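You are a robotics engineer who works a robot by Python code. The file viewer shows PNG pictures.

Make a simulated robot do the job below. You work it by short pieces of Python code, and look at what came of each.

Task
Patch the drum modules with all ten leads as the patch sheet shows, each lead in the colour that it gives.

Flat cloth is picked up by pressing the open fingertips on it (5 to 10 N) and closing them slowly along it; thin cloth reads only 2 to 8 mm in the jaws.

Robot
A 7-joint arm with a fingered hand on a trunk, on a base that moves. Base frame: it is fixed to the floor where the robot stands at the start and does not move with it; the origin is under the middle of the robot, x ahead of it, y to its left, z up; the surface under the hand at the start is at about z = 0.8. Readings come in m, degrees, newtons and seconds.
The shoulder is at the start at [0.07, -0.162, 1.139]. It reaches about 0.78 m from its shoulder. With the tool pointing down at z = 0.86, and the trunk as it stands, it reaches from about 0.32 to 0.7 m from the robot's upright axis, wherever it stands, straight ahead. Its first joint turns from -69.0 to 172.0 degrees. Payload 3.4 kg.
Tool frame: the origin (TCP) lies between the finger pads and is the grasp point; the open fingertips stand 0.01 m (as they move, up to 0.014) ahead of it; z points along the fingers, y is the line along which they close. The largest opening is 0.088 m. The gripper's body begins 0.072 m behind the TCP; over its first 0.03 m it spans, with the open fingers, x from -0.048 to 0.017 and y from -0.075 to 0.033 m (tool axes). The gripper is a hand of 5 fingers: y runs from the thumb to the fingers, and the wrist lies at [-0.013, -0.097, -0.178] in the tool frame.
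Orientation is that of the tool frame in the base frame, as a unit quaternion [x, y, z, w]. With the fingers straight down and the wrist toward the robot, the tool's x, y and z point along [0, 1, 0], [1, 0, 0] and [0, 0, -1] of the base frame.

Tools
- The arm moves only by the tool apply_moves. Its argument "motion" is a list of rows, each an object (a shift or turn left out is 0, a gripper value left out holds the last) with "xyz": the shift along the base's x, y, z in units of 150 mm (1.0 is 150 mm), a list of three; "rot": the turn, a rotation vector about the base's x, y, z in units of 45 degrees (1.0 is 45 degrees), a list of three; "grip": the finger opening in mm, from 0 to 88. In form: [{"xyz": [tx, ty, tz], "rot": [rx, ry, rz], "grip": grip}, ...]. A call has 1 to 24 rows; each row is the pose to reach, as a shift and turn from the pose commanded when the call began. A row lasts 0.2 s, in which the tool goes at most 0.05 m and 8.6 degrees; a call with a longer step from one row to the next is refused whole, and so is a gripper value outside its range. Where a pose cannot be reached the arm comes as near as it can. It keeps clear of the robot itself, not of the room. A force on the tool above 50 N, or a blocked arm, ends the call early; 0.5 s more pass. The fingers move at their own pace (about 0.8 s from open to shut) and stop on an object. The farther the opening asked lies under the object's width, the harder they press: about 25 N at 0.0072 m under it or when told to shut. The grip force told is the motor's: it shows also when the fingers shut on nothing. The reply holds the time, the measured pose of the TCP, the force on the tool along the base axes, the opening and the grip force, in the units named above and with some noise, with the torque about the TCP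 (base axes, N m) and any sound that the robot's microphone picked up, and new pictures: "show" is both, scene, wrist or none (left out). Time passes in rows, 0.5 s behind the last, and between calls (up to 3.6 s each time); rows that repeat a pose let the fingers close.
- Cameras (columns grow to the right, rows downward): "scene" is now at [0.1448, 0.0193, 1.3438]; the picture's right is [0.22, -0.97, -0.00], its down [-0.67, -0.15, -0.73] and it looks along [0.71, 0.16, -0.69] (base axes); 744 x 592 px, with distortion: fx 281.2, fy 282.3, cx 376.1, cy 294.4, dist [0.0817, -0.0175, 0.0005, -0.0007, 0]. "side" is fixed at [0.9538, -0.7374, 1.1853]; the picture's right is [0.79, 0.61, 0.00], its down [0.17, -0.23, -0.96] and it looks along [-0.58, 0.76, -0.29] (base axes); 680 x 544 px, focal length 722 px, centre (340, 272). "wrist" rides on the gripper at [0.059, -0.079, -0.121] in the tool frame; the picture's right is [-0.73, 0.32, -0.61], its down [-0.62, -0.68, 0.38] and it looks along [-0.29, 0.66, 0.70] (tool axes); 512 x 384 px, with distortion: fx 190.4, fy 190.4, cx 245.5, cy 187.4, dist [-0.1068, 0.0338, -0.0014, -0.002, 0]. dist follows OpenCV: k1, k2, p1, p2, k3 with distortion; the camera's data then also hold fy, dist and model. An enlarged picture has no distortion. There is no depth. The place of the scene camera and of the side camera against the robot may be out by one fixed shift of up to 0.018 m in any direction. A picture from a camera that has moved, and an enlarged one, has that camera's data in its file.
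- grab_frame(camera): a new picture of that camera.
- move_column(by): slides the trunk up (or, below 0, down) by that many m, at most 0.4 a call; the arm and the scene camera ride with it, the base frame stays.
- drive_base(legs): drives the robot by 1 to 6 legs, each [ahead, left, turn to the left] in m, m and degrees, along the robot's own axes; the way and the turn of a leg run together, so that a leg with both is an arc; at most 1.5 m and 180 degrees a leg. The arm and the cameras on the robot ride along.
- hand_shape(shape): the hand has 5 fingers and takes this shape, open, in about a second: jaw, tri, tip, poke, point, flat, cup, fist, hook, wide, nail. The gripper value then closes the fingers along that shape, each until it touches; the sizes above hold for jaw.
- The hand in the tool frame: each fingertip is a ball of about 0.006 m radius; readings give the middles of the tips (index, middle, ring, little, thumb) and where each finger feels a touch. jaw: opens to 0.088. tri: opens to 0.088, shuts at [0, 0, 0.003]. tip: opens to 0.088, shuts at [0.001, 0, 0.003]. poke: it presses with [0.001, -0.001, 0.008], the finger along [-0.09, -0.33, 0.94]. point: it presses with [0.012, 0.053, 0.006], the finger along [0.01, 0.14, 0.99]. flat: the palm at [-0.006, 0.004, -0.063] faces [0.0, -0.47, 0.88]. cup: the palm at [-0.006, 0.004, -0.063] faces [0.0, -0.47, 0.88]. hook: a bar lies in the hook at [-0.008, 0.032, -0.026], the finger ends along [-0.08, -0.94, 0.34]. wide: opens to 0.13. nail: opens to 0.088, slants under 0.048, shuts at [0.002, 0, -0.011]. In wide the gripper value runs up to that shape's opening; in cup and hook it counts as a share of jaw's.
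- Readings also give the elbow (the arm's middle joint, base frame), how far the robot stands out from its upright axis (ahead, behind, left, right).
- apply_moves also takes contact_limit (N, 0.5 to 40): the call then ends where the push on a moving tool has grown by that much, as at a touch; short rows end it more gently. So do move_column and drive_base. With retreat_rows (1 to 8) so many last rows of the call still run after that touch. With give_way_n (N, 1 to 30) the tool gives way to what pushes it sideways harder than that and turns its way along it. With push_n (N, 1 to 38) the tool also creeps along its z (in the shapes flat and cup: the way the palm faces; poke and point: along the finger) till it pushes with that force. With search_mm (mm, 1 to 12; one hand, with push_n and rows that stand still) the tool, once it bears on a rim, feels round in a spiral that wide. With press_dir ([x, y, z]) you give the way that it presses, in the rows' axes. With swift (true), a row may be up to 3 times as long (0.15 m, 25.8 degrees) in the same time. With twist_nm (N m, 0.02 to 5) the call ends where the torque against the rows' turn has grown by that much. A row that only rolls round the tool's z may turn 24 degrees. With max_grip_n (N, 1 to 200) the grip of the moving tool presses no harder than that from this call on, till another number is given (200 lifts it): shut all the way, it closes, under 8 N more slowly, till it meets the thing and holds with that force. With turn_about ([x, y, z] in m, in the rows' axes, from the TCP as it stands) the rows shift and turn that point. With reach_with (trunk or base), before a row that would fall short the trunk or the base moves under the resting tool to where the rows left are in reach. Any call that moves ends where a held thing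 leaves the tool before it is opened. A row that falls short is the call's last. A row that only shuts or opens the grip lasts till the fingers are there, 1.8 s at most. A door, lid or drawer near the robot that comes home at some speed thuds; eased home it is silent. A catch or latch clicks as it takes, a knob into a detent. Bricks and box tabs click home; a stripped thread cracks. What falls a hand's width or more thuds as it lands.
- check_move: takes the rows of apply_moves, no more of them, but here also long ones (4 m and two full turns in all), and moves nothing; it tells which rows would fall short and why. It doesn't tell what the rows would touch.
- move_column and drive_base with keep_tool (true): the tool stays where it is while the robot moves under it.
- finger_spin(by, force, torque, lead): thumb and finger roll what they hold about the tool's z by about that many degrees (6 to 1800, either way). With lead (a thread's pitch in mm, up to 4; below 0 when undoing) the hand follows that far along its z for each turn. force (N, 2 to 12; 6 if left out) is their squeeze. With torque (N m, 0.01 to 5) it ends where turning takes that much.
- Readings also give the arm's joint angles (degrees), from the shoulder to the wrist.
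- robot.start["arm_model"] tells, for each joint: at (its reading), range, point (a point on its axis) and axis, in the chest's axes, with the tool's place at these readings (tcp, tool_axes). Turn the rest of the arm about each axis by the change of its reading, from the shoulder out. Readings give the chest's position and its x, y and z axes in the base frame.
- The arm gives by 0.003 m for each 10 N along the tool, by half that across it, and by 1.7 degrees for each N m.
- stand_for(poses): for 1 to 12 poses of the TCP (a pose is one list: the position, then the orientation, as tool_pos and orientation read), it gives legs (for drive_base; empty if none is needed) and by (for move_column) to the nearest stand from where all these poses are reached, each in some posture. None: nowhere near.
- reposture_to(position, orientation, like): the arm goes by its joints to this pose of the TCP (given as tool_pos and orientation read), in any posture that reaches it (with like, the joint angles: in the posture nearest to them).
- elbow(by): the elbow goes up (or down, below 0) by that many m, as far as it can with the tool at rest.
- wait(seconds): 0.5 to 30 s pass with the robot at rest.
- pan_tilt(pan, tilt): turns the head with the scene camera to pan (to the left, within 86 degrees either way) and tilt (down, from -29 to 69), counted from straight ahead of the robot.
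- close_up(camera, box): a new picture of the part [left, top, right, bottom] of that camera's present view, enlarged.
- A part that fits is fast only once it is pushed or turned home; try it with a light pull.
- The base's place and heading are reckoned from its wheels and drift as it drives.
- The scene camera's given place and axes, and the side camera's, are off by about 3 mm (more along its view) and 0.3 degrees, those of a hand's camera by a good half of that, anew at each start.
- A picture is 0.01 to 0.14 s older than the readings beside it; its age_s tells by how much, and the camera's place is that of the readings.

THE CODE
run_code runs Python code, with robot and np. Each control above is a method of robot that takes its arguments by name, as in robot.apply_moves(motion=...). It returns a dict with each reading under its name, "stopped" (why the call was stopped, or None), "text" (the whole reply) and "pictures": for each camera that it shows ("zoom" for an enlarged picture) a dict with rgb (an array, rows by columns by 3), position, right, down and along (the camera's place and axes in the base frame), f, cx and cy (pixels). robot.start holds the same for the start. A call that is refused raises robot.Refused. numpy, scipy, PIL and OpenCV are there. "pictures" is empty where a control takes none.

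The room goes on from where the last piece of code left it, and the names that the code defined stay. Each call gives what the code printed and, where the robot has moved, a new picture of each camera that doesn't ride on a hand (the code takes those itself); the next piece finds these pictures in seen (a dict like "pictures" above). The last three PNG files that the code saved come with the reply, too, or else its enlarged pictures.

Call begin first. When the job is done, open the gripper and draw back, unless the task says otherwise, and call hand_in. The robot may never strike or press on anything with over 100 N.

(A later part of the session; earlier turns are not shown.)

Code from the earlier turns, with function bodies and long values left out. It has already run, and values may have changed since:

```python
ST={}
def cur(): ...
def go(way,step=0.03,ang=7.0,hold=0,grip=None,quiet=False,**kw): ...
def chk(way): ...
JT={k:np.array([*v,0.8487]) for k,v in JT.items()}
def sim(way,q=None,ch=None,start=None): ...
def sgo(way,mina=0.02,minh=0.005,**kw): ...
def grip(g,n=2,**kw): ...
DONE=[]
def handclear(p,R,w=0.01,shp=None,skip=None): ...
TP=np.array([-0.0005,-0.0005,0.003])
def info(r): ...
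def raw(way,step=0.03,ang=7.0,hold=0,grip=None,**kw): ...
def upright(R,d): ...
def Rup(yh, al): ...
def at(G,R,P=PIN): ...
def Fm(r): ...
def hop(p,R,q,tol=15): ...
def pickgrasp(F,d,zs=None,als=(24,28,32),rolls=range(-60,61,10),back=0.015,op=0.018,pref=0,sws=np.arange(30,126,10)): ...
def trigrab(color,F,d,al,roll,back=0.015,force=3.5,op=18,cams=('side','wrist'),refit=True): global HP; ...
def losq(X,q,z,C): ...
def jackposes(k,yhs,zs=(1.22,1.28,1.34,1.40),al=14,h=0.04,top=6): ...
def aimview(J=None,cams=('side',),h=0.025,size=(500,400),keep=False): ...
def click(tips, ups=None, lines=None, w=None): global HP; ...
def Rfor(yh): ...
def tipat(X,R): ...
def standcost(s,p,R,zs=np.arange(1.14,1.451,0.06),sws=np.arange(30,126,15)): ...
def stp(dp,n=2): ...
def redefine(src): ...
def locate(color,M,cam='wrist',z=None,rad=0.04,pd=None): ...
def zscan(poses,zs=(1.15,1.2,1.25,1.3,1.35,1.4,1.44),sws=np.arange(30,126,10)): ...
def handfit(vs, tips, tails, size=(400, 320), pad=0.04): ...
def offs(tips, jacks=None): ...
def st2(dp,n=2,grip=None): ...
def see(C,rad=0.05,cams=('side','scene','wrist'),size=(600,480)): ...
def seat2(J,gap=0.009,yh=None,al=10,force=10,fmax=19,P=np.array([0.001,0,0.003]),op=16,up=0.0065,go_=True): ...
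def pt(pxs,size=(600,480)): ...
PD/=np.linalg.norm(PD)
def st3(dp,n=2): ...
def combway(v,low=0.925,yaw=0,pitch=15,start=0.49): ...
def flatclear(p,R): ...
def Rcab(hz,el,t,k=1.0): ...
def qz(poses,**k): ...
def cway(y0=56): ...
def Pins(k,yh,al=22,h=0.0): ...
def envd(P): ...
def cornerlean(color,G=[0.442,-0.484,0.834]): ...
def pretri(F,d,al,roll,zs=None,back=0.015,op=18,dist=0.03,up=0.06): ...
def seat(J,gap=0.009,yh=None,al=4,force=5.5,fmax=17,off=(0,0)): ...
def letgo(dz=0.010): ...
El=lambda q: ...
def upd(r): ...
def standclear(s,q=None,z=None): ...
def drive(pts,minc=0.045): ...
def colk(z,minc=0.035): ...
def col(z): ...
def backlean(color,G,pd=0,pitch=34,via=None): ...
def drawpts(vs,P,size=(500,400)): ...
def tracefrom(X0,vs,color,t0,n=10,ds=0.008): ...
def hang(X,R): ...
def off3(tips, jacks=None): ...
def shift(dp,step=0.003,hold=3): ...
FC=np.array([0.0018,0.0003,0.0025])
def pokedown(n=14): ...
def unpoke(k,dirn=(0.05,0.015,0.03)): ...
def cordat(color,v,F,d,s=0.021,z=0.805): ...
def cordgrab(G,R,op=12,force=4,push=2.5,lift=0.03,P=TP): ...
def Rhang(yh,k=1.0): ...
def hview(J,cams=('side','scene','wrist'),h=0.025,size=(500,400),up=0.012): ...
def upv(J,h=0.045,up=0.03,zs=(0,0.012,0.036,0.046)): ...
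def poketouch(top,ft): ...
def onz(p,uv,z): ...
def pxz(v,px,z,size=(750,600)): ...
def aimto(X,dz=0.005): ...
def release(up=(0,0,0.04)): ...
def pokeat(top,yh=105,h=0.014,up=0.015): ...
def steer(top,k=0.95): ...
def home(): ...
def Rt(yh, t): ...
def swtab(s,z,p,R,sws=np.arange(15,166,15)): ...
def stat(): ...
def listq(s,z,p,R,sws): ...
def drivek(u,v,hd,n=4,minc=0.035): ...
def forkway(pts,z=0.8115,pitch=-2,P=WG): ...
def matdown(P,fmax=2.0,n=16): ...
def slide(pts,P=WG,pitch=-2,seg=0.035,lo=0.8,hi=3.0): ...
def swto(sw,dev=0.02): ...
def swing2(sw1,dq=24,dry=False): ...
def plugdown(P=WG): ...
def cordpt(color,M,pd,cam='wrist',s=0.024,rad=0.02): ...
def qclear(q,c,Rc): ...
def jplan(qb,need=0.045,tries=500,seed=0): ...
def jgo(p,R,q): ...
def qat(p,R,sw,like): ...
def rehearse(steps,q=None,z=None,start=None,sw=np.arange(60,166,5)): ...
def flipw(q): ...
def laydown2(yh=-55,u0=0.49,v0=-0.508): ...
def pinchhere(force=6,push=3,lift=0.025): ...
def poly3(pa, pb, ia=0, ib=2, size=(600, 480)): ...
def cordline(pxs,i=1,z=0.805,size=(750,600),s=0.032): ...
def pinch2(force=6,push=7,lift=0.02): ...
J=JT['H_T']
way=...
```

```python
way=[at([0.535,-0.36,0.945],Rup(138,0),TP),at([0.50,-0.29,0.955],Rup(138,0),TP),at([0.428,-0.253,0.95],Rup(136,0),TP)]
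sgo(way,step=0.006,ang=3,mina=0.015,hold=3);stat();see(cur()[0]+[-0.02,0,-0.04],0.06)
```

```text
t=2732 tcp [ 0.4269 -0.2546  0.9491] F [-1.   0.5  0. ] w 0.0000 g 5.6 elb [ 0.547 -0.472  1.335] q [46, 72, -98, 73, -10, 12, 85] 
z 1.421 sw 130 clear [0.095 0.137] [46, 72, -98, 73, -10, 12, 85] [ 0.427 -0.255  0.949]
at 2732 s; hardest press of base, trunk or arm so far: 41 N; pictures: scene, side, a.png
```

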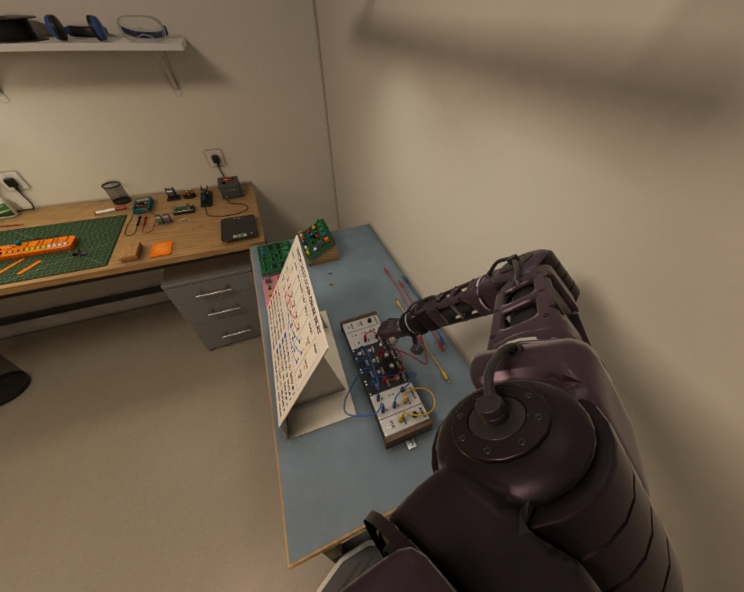

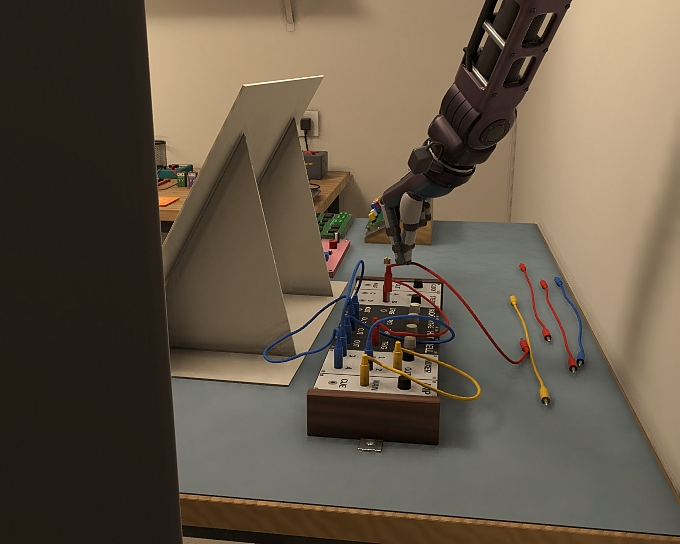

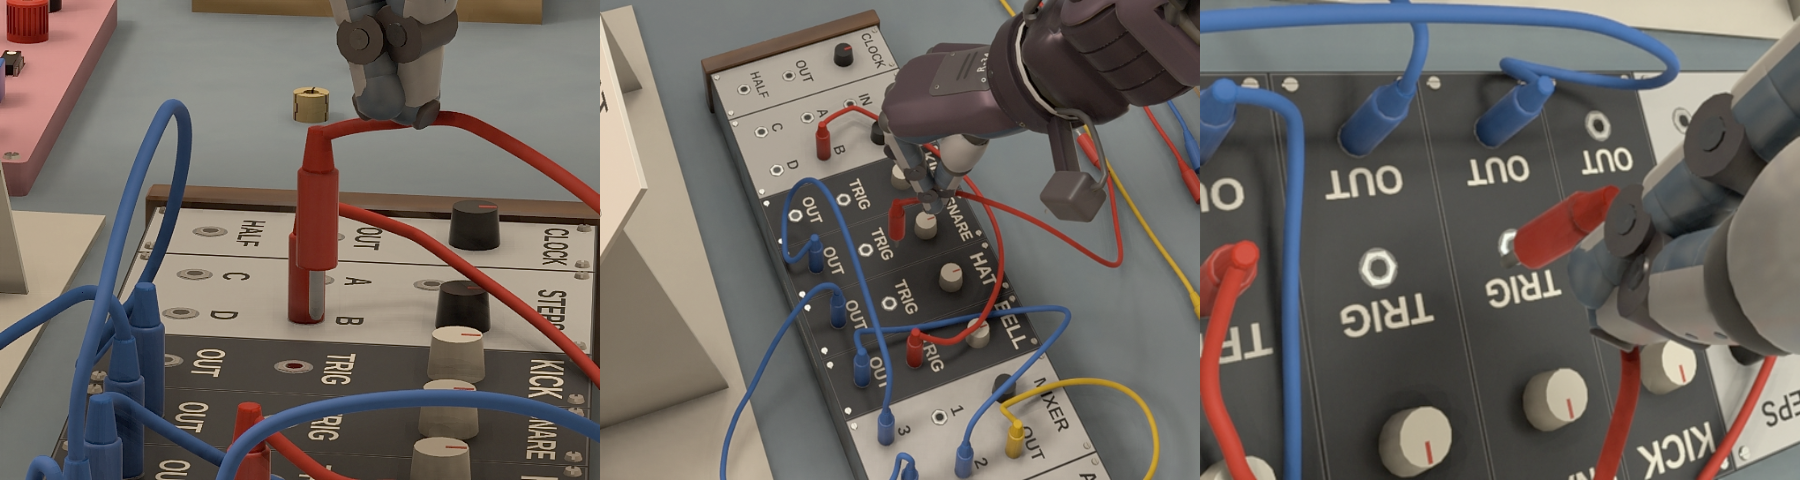

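```python
X,res=pt([(315,317),(896,250),(1506,260)]);print(X,res)
aimto(X,0.007);hview(J,h=0.02)
```

```text
[ 0.4085 -0.2439  0.8863] [1.1 0.9 1.1]
side [248 340] scene [249 278] wrist [180 237]
at 2735 s; hardest press of base, trunk or arm so far: 41 N; pictures: scene, side, a.png
```

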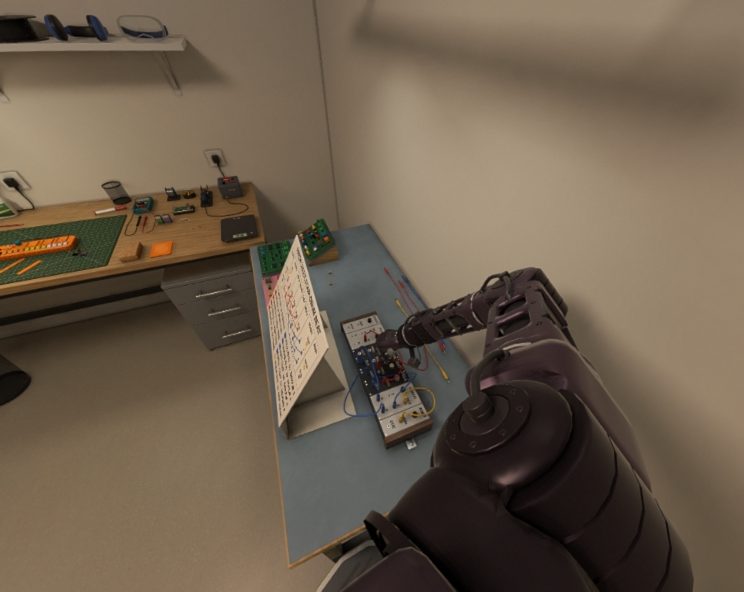

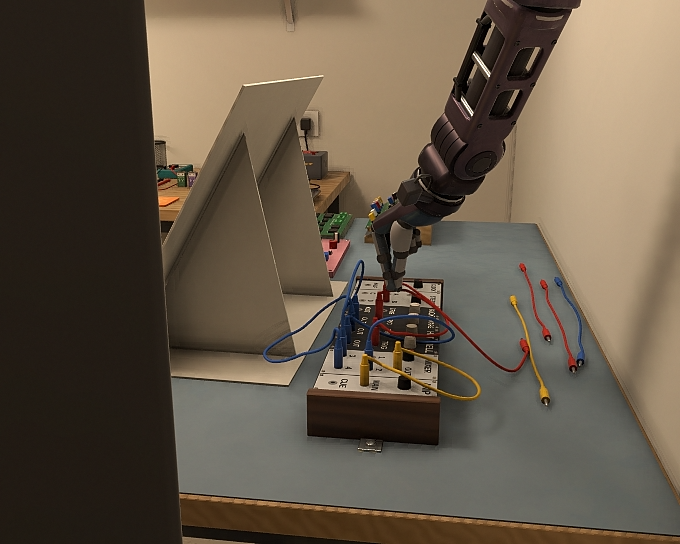

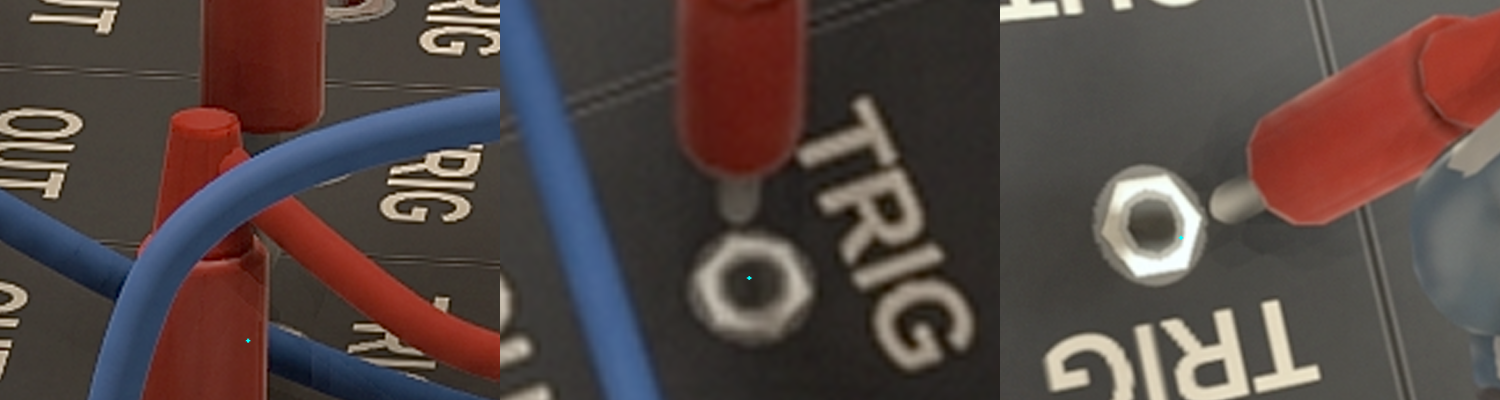

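```python
jk=[(248,340),(252,285),(152,224)]
off3([None,(239,216),(219,205)],jk);d=off3([(260,287),(239,216),(219,205)],jk)
shift([-d[0],-d[1],0.003-d[2]],step=0.001);hview(J,h=0.02)
```

```text
tip - jack [0.2 3.5 5.1] [0. 0.]
tip - jack [0.3 4.6 3. ] [0.2 0.3 0.5]
side [248 340] scene [249 278] wrist [179 237]
at 2737 s; hardest press of base, trunk or arm so far: 41 N; pictures: scene, side, a.png
```

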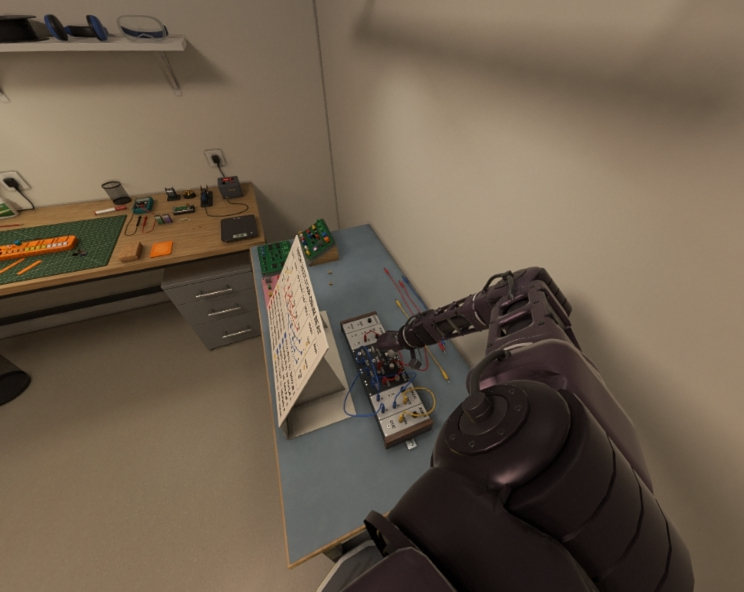

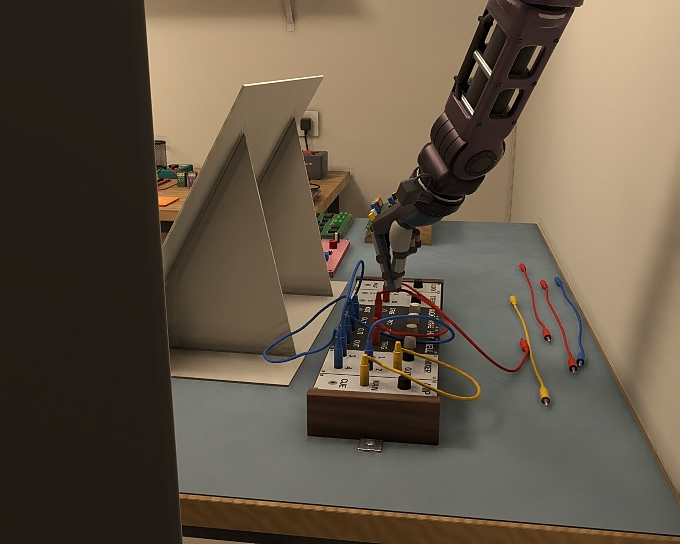

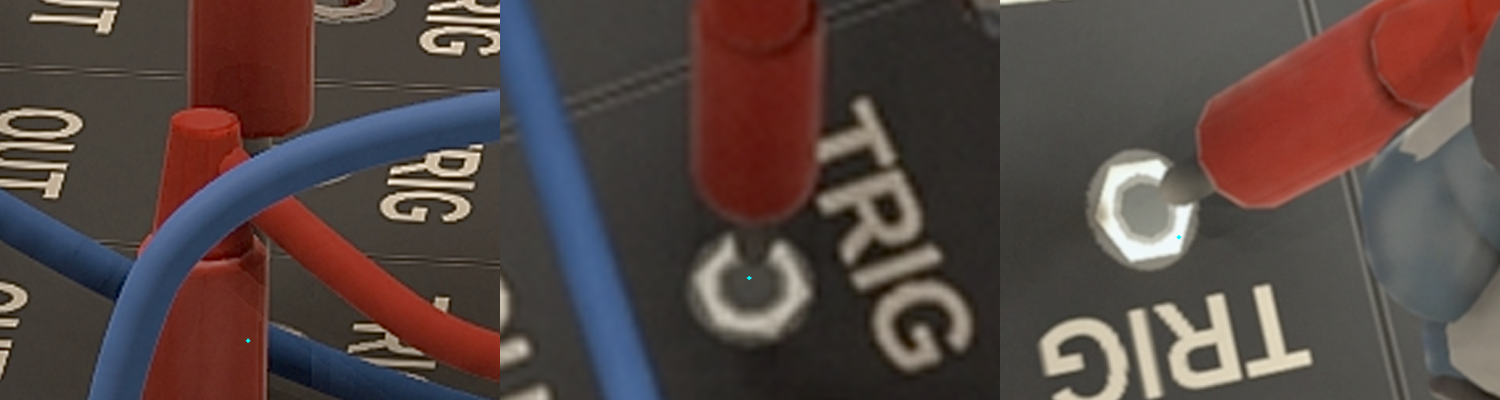

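```python
d=off3([None,(252,258),(170,193)],[None,(252,285),(143,208)])
r=shift([0,0,-0.008],step=0.001);info(r);upv(J)
```

```text
tip - jack [-0.1 -0.1  4.6] [0.1 0.1]
w 0.0000 g 6.4 F [-0.3 -0.5 -0.7] tips [[7.2, -3.4, 2.7], [-6.3, 0.9, 4.8], [0.2, -3.0, 3.2]] touch [None, None, None]  
side [247 356] scene [249 286] wrist [169 244]
at 2740 s; hardest press of base, trunk or arm so far: 41 N; pictures: scene, side, a.png
```

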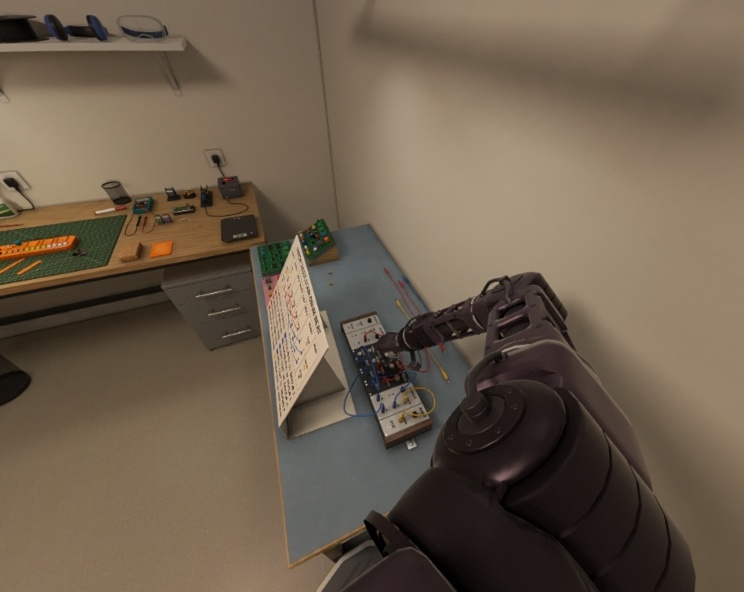

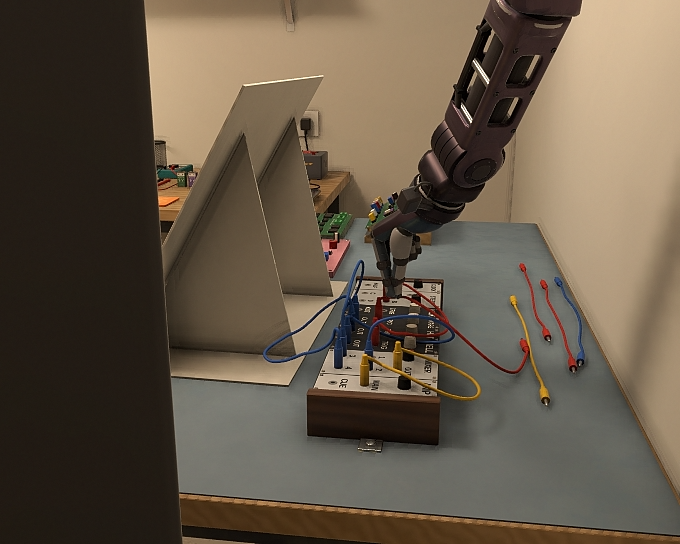

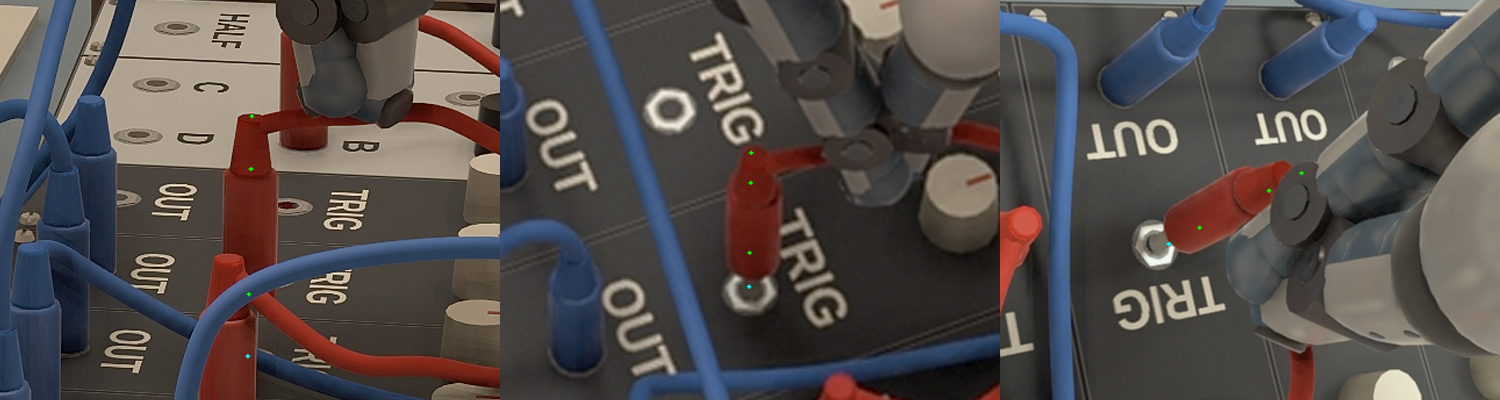

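```python
shift([0,0,-0.002],step=0.001,hold=1);grip(4,3)
p,R=ST['cmd'];r=raw([(p+[0.002,-0.002,0.004],R)],step=0.002,hold=1,grip=7);r=raw([(p+[0.004,-0.004,0.04],R)],step=0.006,hold=2);info(r);upv(J)
```

```text
w 0.0066 g 0.0 F [ 0.2 -0.1  0.7] tips [[6.9, 10.0, 3.3], [-7.6, 9.9, 2.5], [-0.5, -10.3, 3.1]] touch [None, None, None]  
side [247 356] scene [249 286] wrist [176 240]
at 2748 s; hardest press of base, trunk or arm so far: 41 N; pictures: scene, side, a.png
```

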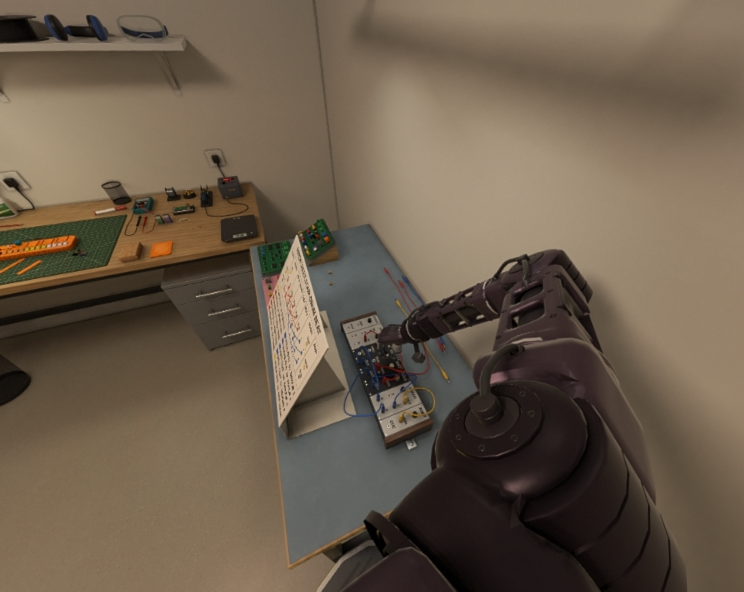

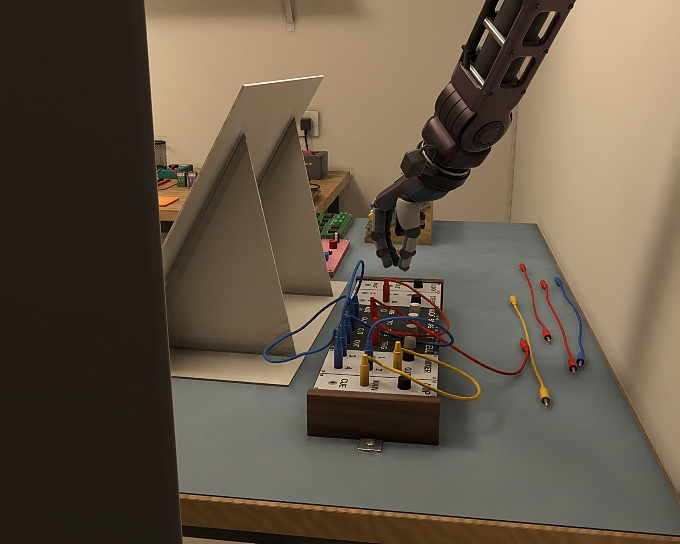

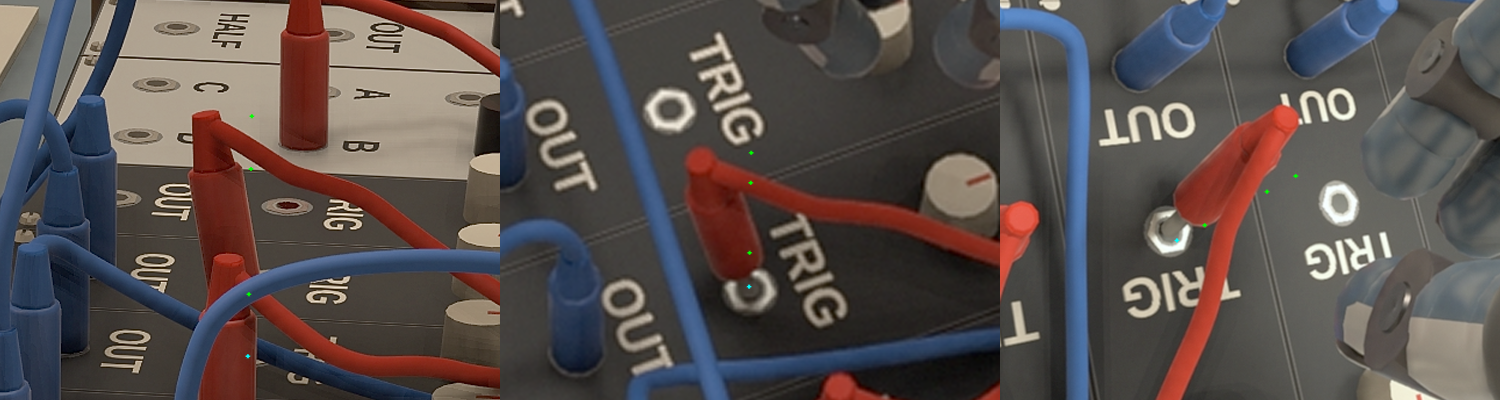

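```python
top=off3([(206,115),(200,161),(283,119)],[(248,356),(250,292),(168,231)])
p,R=ST['cmd'];raw([(p+[0.01,0,0.015],R)],step=0.006,hold=1);stat()
for yh in (105,115,125):
    Rp=upright(Rup(yh,0),PD);way=[at(J+top+[0.02,0,0.06],Rp,FC),at(J+top+[0,0,0.035],Rp,FC),at(J+top+[0,0,0.014],Rp,FC),at(J+[0,0,0.04],Rp,FC)];print(yh,sim(way),chk(way)[:40])
```

```text
tip - jack [-8.7  2.9 44.8] [0.1 0.5 0.6]
z 1.421 sw 132 clear [0.079 0.152] [46, 77, -99, 81, -10, 8, 84] [ 0.431 -0.274  0.964]
105 {'q': array([-11.,  42., -12.,  70.,  -9.,  -0.,  61.]), 'arm': 0.065, 'hand': 0.075, 'marg': 47, 'err': 0.0, 'jump': 23, 'sw': 79} every row is in reach
fingertips at the 
115 {'q': array([ -5.,  49., -26.,  64.,   7.,  11.,  51.]), 'arm': 0.067, 'hand': 0.075, 'marg': 51, 'err': 0.0, 'jump': 21, 'sw': 94} every row is in reach
fingertips at the 
125 {'q': array([  6.,  54., -47.,  55.,  15.,  24.,  49.]), 'arm': 0.072, 'hand': 0.075, 'marg': 53, 'err': 0.0, 'jump': 22, 'sw': 109} every row is in reach
fingertips at the
at 2749 s; hardest press of base, trunk or arm so far: 41 N; pictures: scene, side
```

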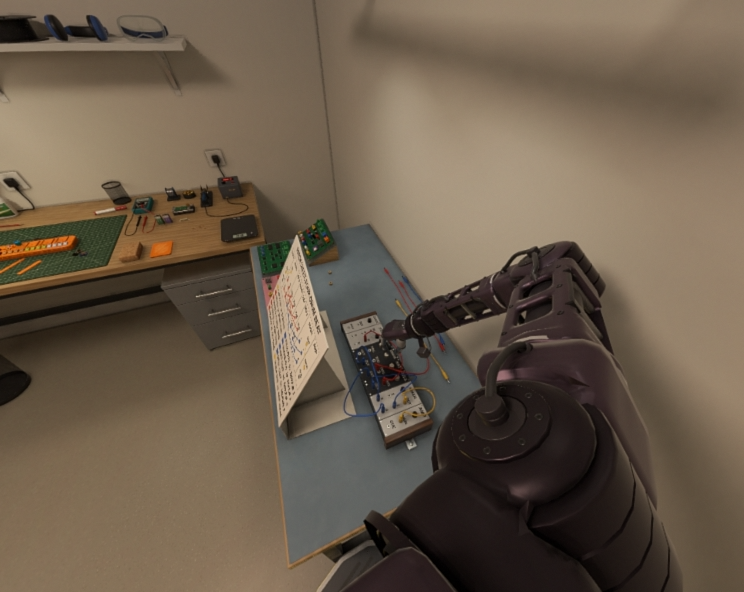

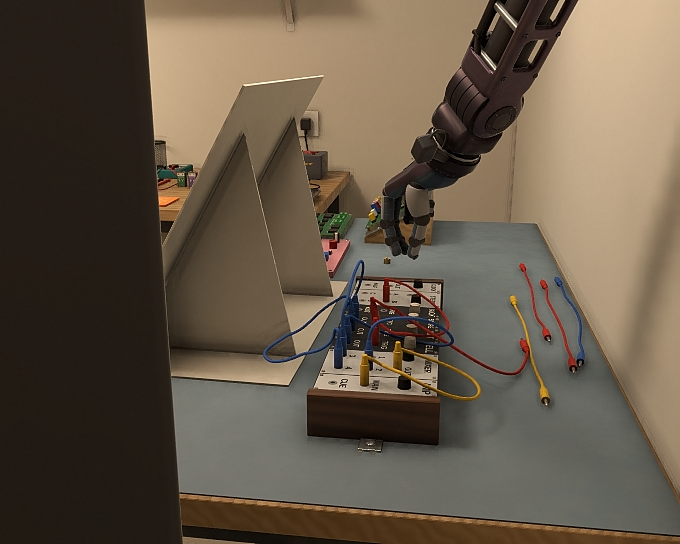

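```python
pokeat(top,yh=120,up=0);stat()
```

```text
{'q': array([ -3.,  54., -33.,  67.,   9.,  12.,  52.]), 'arm': 0.074, 'hand': 0.094, 'marg': 59, 'err': 0.0, 'jump': 24, 'sw': 100}
t=2759 tcp [ 0.3903 -0.2534  0.9071] F [-0.2 -0.7  0.3] w 0.0000 g 0.0 elb [ 0.538 -0.552  1.226] q [-2, 54, -33, 67, 10, 12, 50] 
side [247 382] scene [248 301] wrist [150 286] 
z 1.421 sw 99 clear [0.108 0.091] [-2, 54, -33, 67, 10, 12, 50] [ 0.39  -0.253  0.907]
at 2759 s; hardest press of base, trunk or arm so far: 41 N; pictures: scene, side, a.png
```

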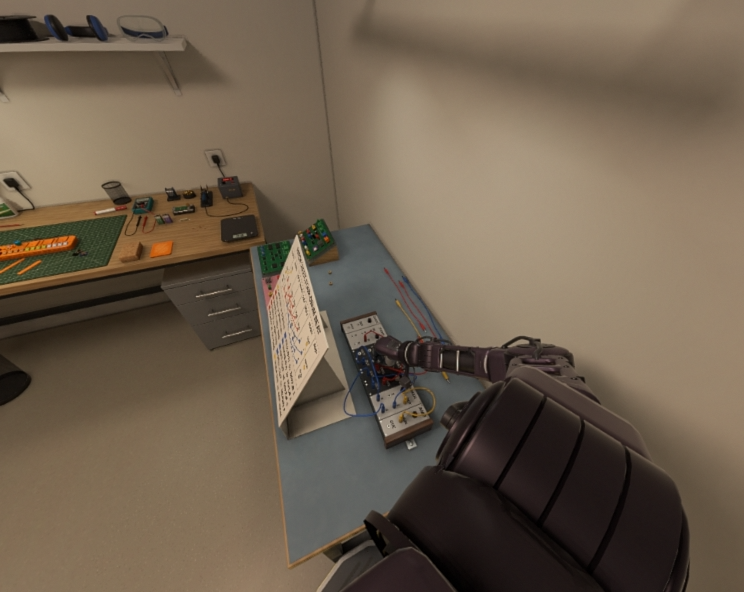

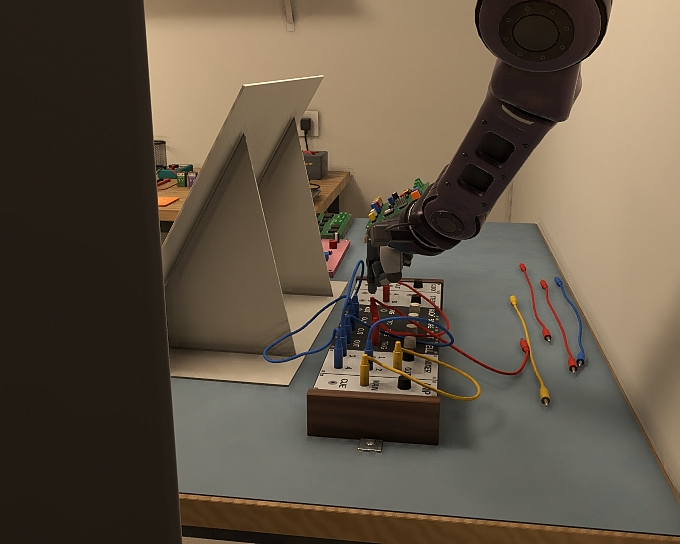

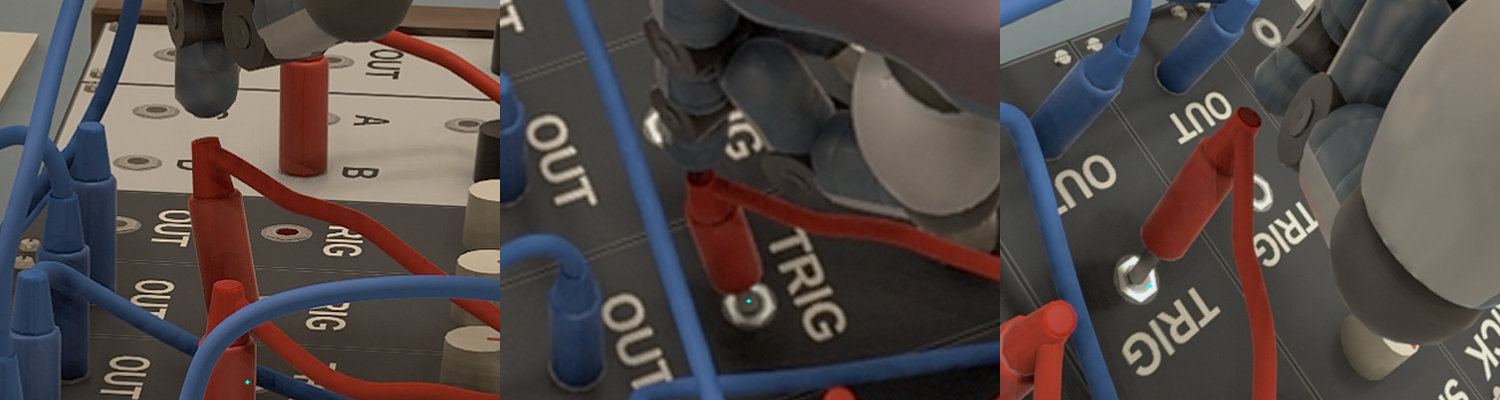

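```python
jk=[(247,382),(249,307),(138,279)]
top=off3([(205,141),(200,177),(249,118)],jk);ft=off3([(206,86),(198,138),(283,86)],jk)
ok=poketouch(top,ft);print(ok)
if ok: steer(top,1.05)
upv(J)
```

```text
tip - jack [-8.7  3.2 44.8] [0.1 0.3 0.4]
tip - jack [-8.8  4.7 54.6] [0.1 0.7 0.8]
ft [-10.1   0.8  54.7] F [ 0.2  0.1 -0.3] None 
ft [-11.4   1.4  52.1] F [-0.1 -0.1  0.2] None 
ft [-9.4  0.  50.3] F [ 0.3 -0.   0.1] None 
ft [-9.3  0.8 50.6] F [-0.6 -0.3  1.1] [ 1.2 -0.6 -4.1] 
ft [-10.9   2.1  49.9] F [-0.3 -0.1  0.7] [ 0.6 -0.1 -4. ] 
ft [-11.4   2.   49.6] F [-0.6 -0.1  2.2] [ 0.7 -0.8 -4.5] 
True
ft [-8.  -0.9 50.2] F [-0.1  0.1  2.3] [ 2.1 -0.7 -4.2] 
ft [-6.9 -0.8 48.7] F [-0.1  0.2  2.5] [ 2.  -0.6 -4.6] 
ft [-4.3  0.5 49.3] F [-0.1  0.1  1.5] [ 0.2  0.1 -4.3] 
ft [-2.2 -0.4 48.7] F [ 0.1 -0.1  1.5] [-0.2  1.2 -4.4] 
side [247 356] scene [249 286] wrist [164 280]
at 2769 s; hardest press of base, trunk or arm so far: 41 N; pictures: scene, side, a.png
```

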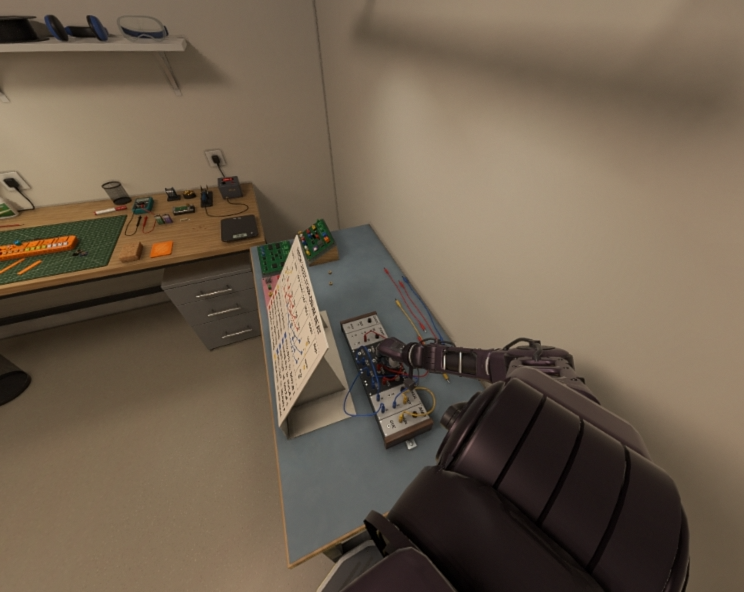

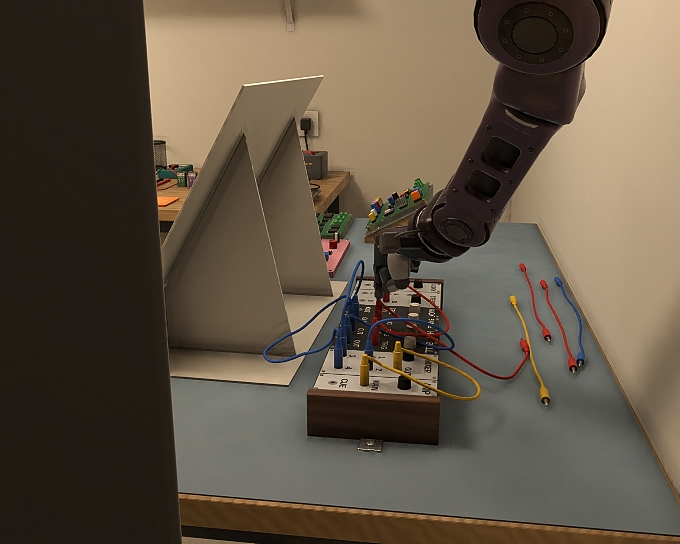

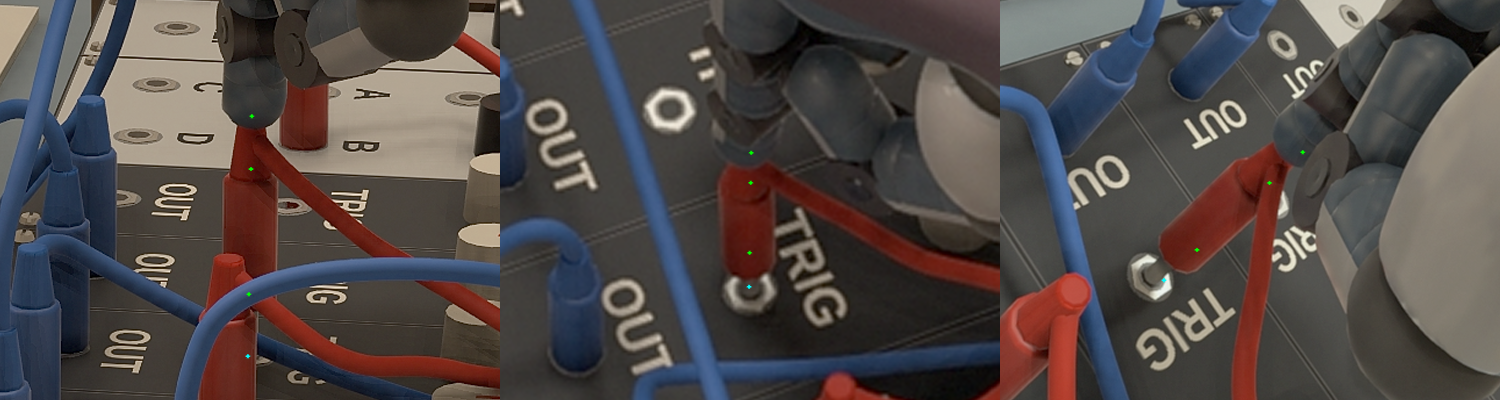

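```python
st3([0.2,-1.8,0]);ok=pokedown();print(ok)
if ok: home()
upv(J)
```

```text
ft [-2.3 -0.4 50. ] F [-0.1  0.2  1.3] [-0.8 -0.1 -5.1] 
ft [-1.9 -2.  49.8] F [ 0.3 -0.4  2.6] [-0.5 -0.8 -4.7] 
ft [-1.  -2.1 47.4] F [-0.2 -0.2  2. ] [ 0.2 -0.8 -4.7] 
ft [-0.6 -1.1 46.1] F [-0.1 -0.3  3. ] [-0.4 -0.2 -5.5] 
ft [-0.8 -1.4 45.7] F [-0.2  0.3  4.3] [-0.3 -0.7 -4.7] 
ft [-0.3 -1.1 44.2] F [-0.5  0.6  6. ] [-0.2 -1.1 -4.7] 
ft [-0.1 -1.9 43.8] F [-0.2 -0.1  7.5] [ 0.3 -1.5 -4.6] 
ft [-1.1 -2.1 42.9] F [-0.1 -0.3  7.8] [-0.4 -0.2 -3.6] 
ft [-1.3 -2.5 39.8] F [ 0.5 -0.2  7.4] [ 0.1  0.8 -4.4] 
ft [ 0.1 -1.5 39. ] F [-0.2 -0.6  6.8] [-0.7 -1.2 -3.8] snap
True
ft [-1.2 -3.1 38.4] F [ 0.2 -0.5 10. ] [ 1.3  0.3 -2.8] 
ft [ 0.1 -3.1 38.1] F [ 0.  -0.1 11.7] [-1.7  1.3 -3.3] 
side [247 356] scene [249 287] wrist [160 283]
at 2781 s; hardest press of base, trunk or arm so far: 41 N; pictures: scene, side, a.png
```

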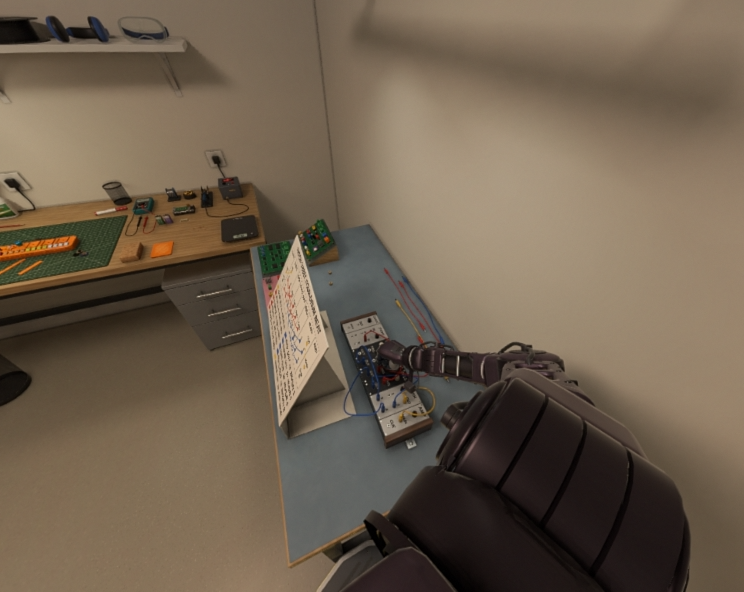

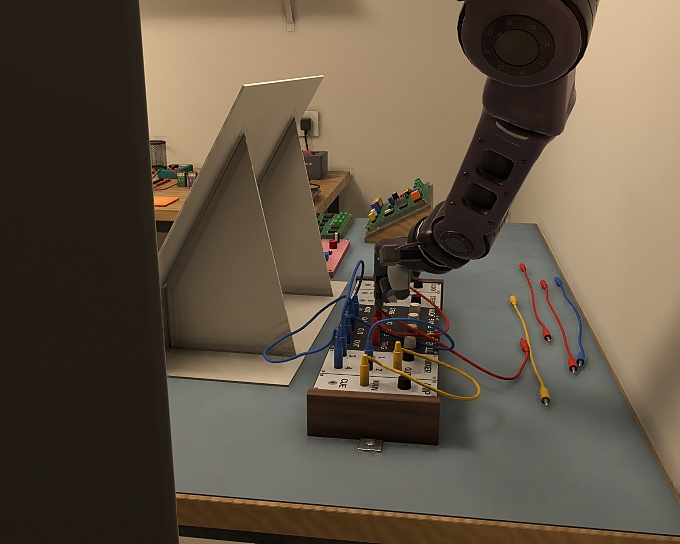

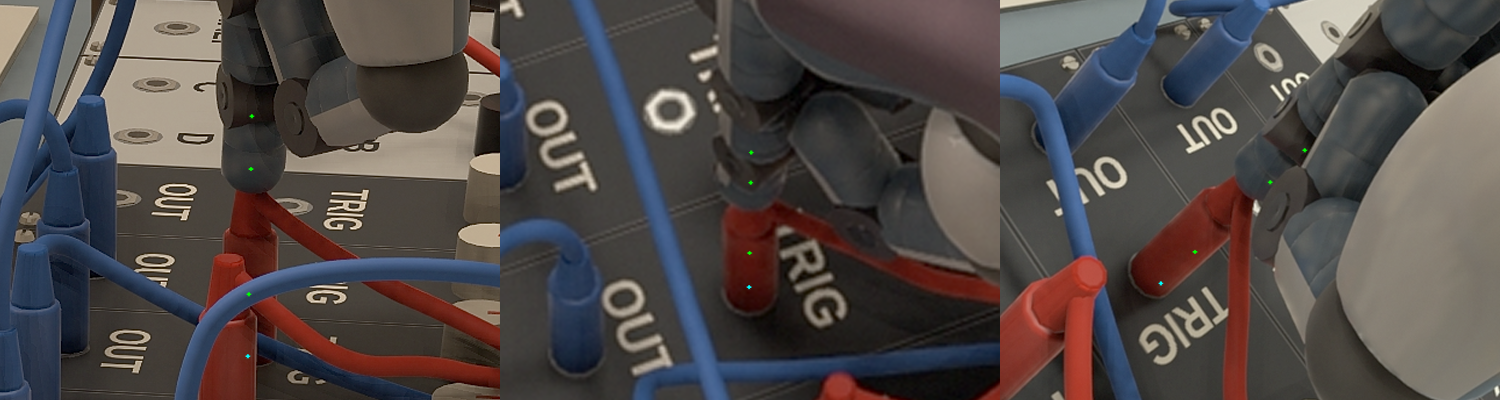

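```python
unpoke('H_T',(0.03,0.01,0.03));stat();print(DONE)
see([0.37,-0.22,0.90],0.10)
```

```text
t=2786 tcp [ 0.446  -0.2443  0.976 ] F [-0.6  0.2 -0.3] w 0.0000 g 0.1 elb [ 0.581 -0.548  1.293] q [-11, 68, -28, 76, 16, 14, 55] 
z 1.422 sw 112 clear [0.064 0.141] [-11, 68, -28, 76, 16, 14, 55] [ 0.446 -0.244  0.976]
['M4', 'H_O', 'M3', 'S_O', 'M2', 'B_O', 'M_O', 'MAIN', 'B_T', 'B', 'H_T']
at 2786 s; hardest press of base, trunk or arm so far: 41 N; pictures: scene, side, a.png
```

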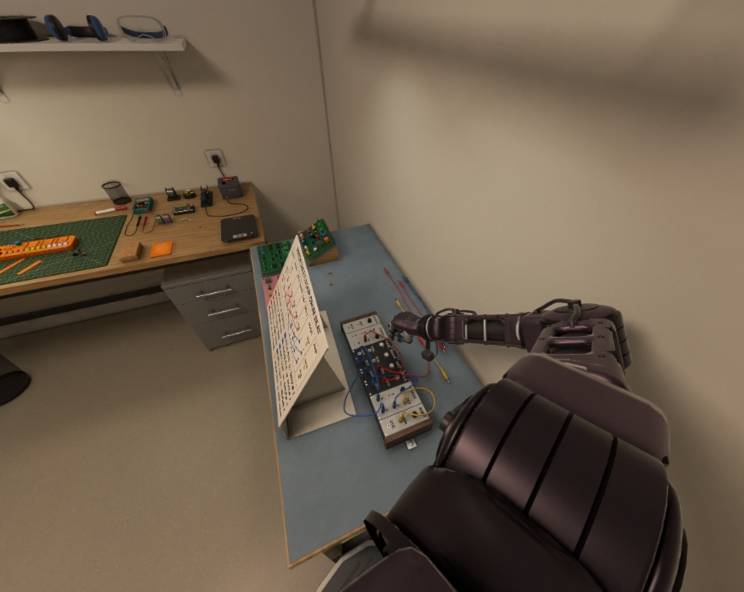

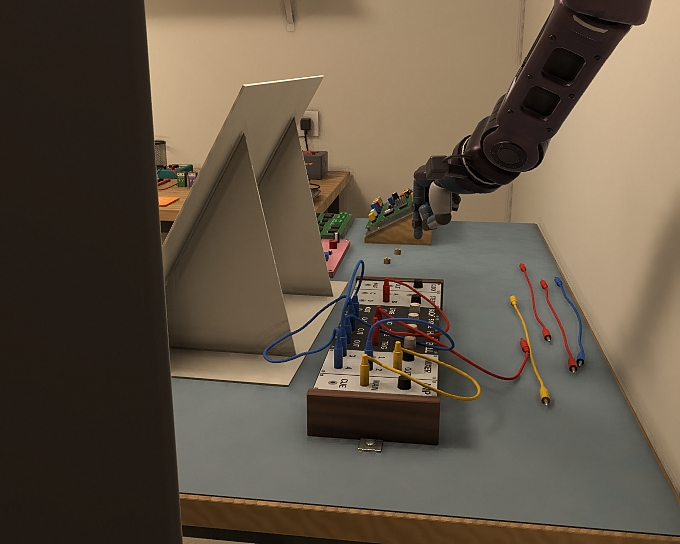

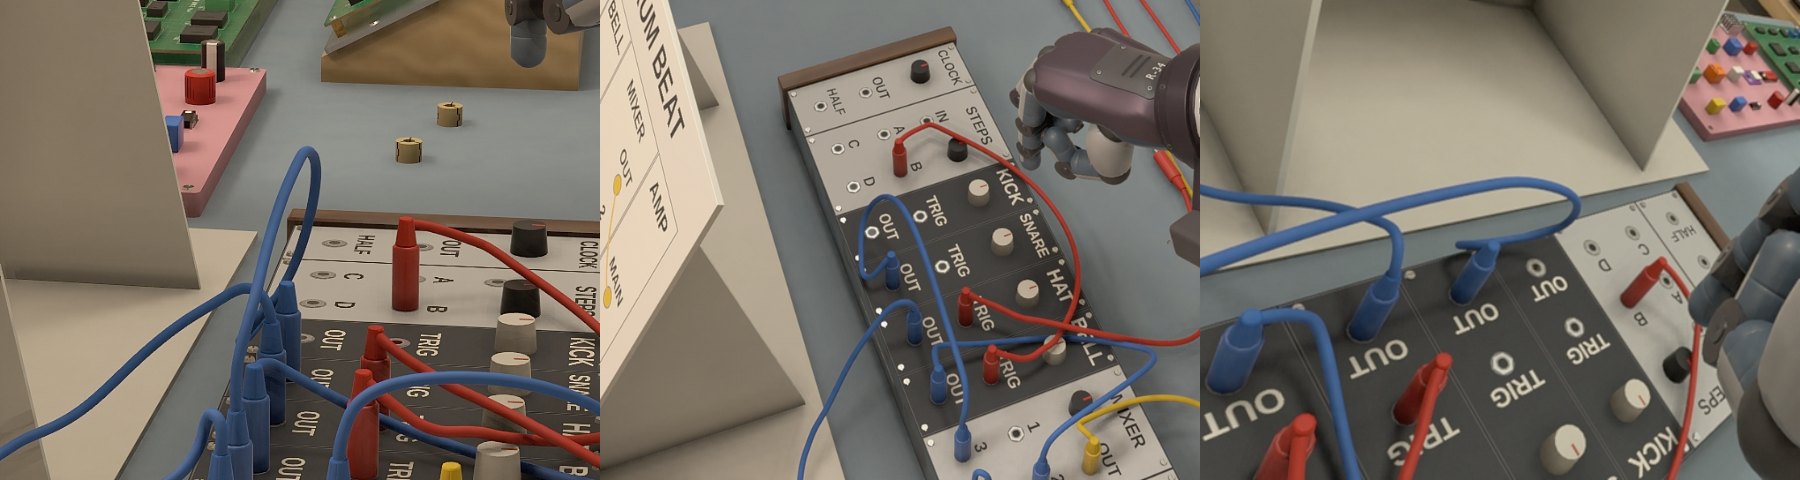

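```python
wr=[(1492,245),(1458,244),(1500,242),(1550,230),(1577,208),(1560,190),(1505,182),(1430,193),(1350,215),(1280,242),(1205,268)]
sc=[(891,256),(880,272),(863,272),(862,240),(868,210),(885,198),(905,212),(925,258),(945,320),(962,380),(963,425)]
print('wrist-scene');L_=poly3(wr[1:],sc,2,1)
print('apex');print(pt([(309,150),(885,199),(1520,183)]))
```

```text
wrist-scene
[ 0.376  -0.2549  0.9159] [0.1 0.1]
[ 0.3775 -0.2379  0.9123] [0. 0.]
[ 0.3603 -0.1815  0.8762] [0. 0.]
[ 0.371  -0.1943  0.9088] [0. 0.]
[ 0.3728 -0.2168  0.9278] [0. 0.]
[ 0.372  -0.2458  0.9381] [0. 0.]
[ 0.371  -0.2703  0.9383] [0.1 0.1]
[ 0.37   -0.2898  0.9339] [0. 0.]
[ 0.3695 -0.3036  0.9278] [0.1 0.1]
[ 0.3687 -0.3169  0.9225] [0.1 0.1]
apex
(array([ 0.3669, -0.2172,  0.9286]), array([ 5.7,  9. , 11. ]))
at 2786 s; hardest press of base, trunk or arm so far: 41 N; pictures: none, as the robot has not moved
```

```python
Rp=upright(Rup(122,0),PD)
way=[at([0.392,-0.212,0.95],Rp,FC),at([0.392,-0.212,0.91],Rp,FC),at([0.34,-0.212,0.907],Rp,FC),at([0.325,-0.212,0.899],Rp,FC)]
print(sim(way),[handclear(*w,0.03,'poke')[0] for w in way])
sgo(way[:2],step=0.01,ang=4,quiet=True,hold=1);r=go(way[2:],step=0.005,contact_limit=3,hold=2);print(Fm(r))
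see([0.35,-0.22,0.89],0.08)
```

```text
{'q': array([ 14.,  48., -47.,  58.,   6.,  10.,  56.]), 'arm': 0.075, 'hand': 0.064, 'marg': 51, 'err': 0.0, 'jump': 8, 'sw': 92} [(57.0, 'H_T', [0, -22, 3]), (24.0, 'H_T', [0, -22, 3]), (15.2, 'S_O', [0, -22, 3]), (21.8, 'S_O', [0, -22, 3])]
t=2793 tcp [ 0.3253 -0.2123  0.8984] F [-0.1 -0.3  0.1] w 0.0000 g 0.1 elb [ 0.488 -0.511  1.208] q [14, 48, -47, 58, 6, 10, 56] 
[ 0.0639 -0.1448  0.0496]
at 2793 s; hardest press of base, trunk or arm so far: 41 N; pictures: scene, side, a.png
```

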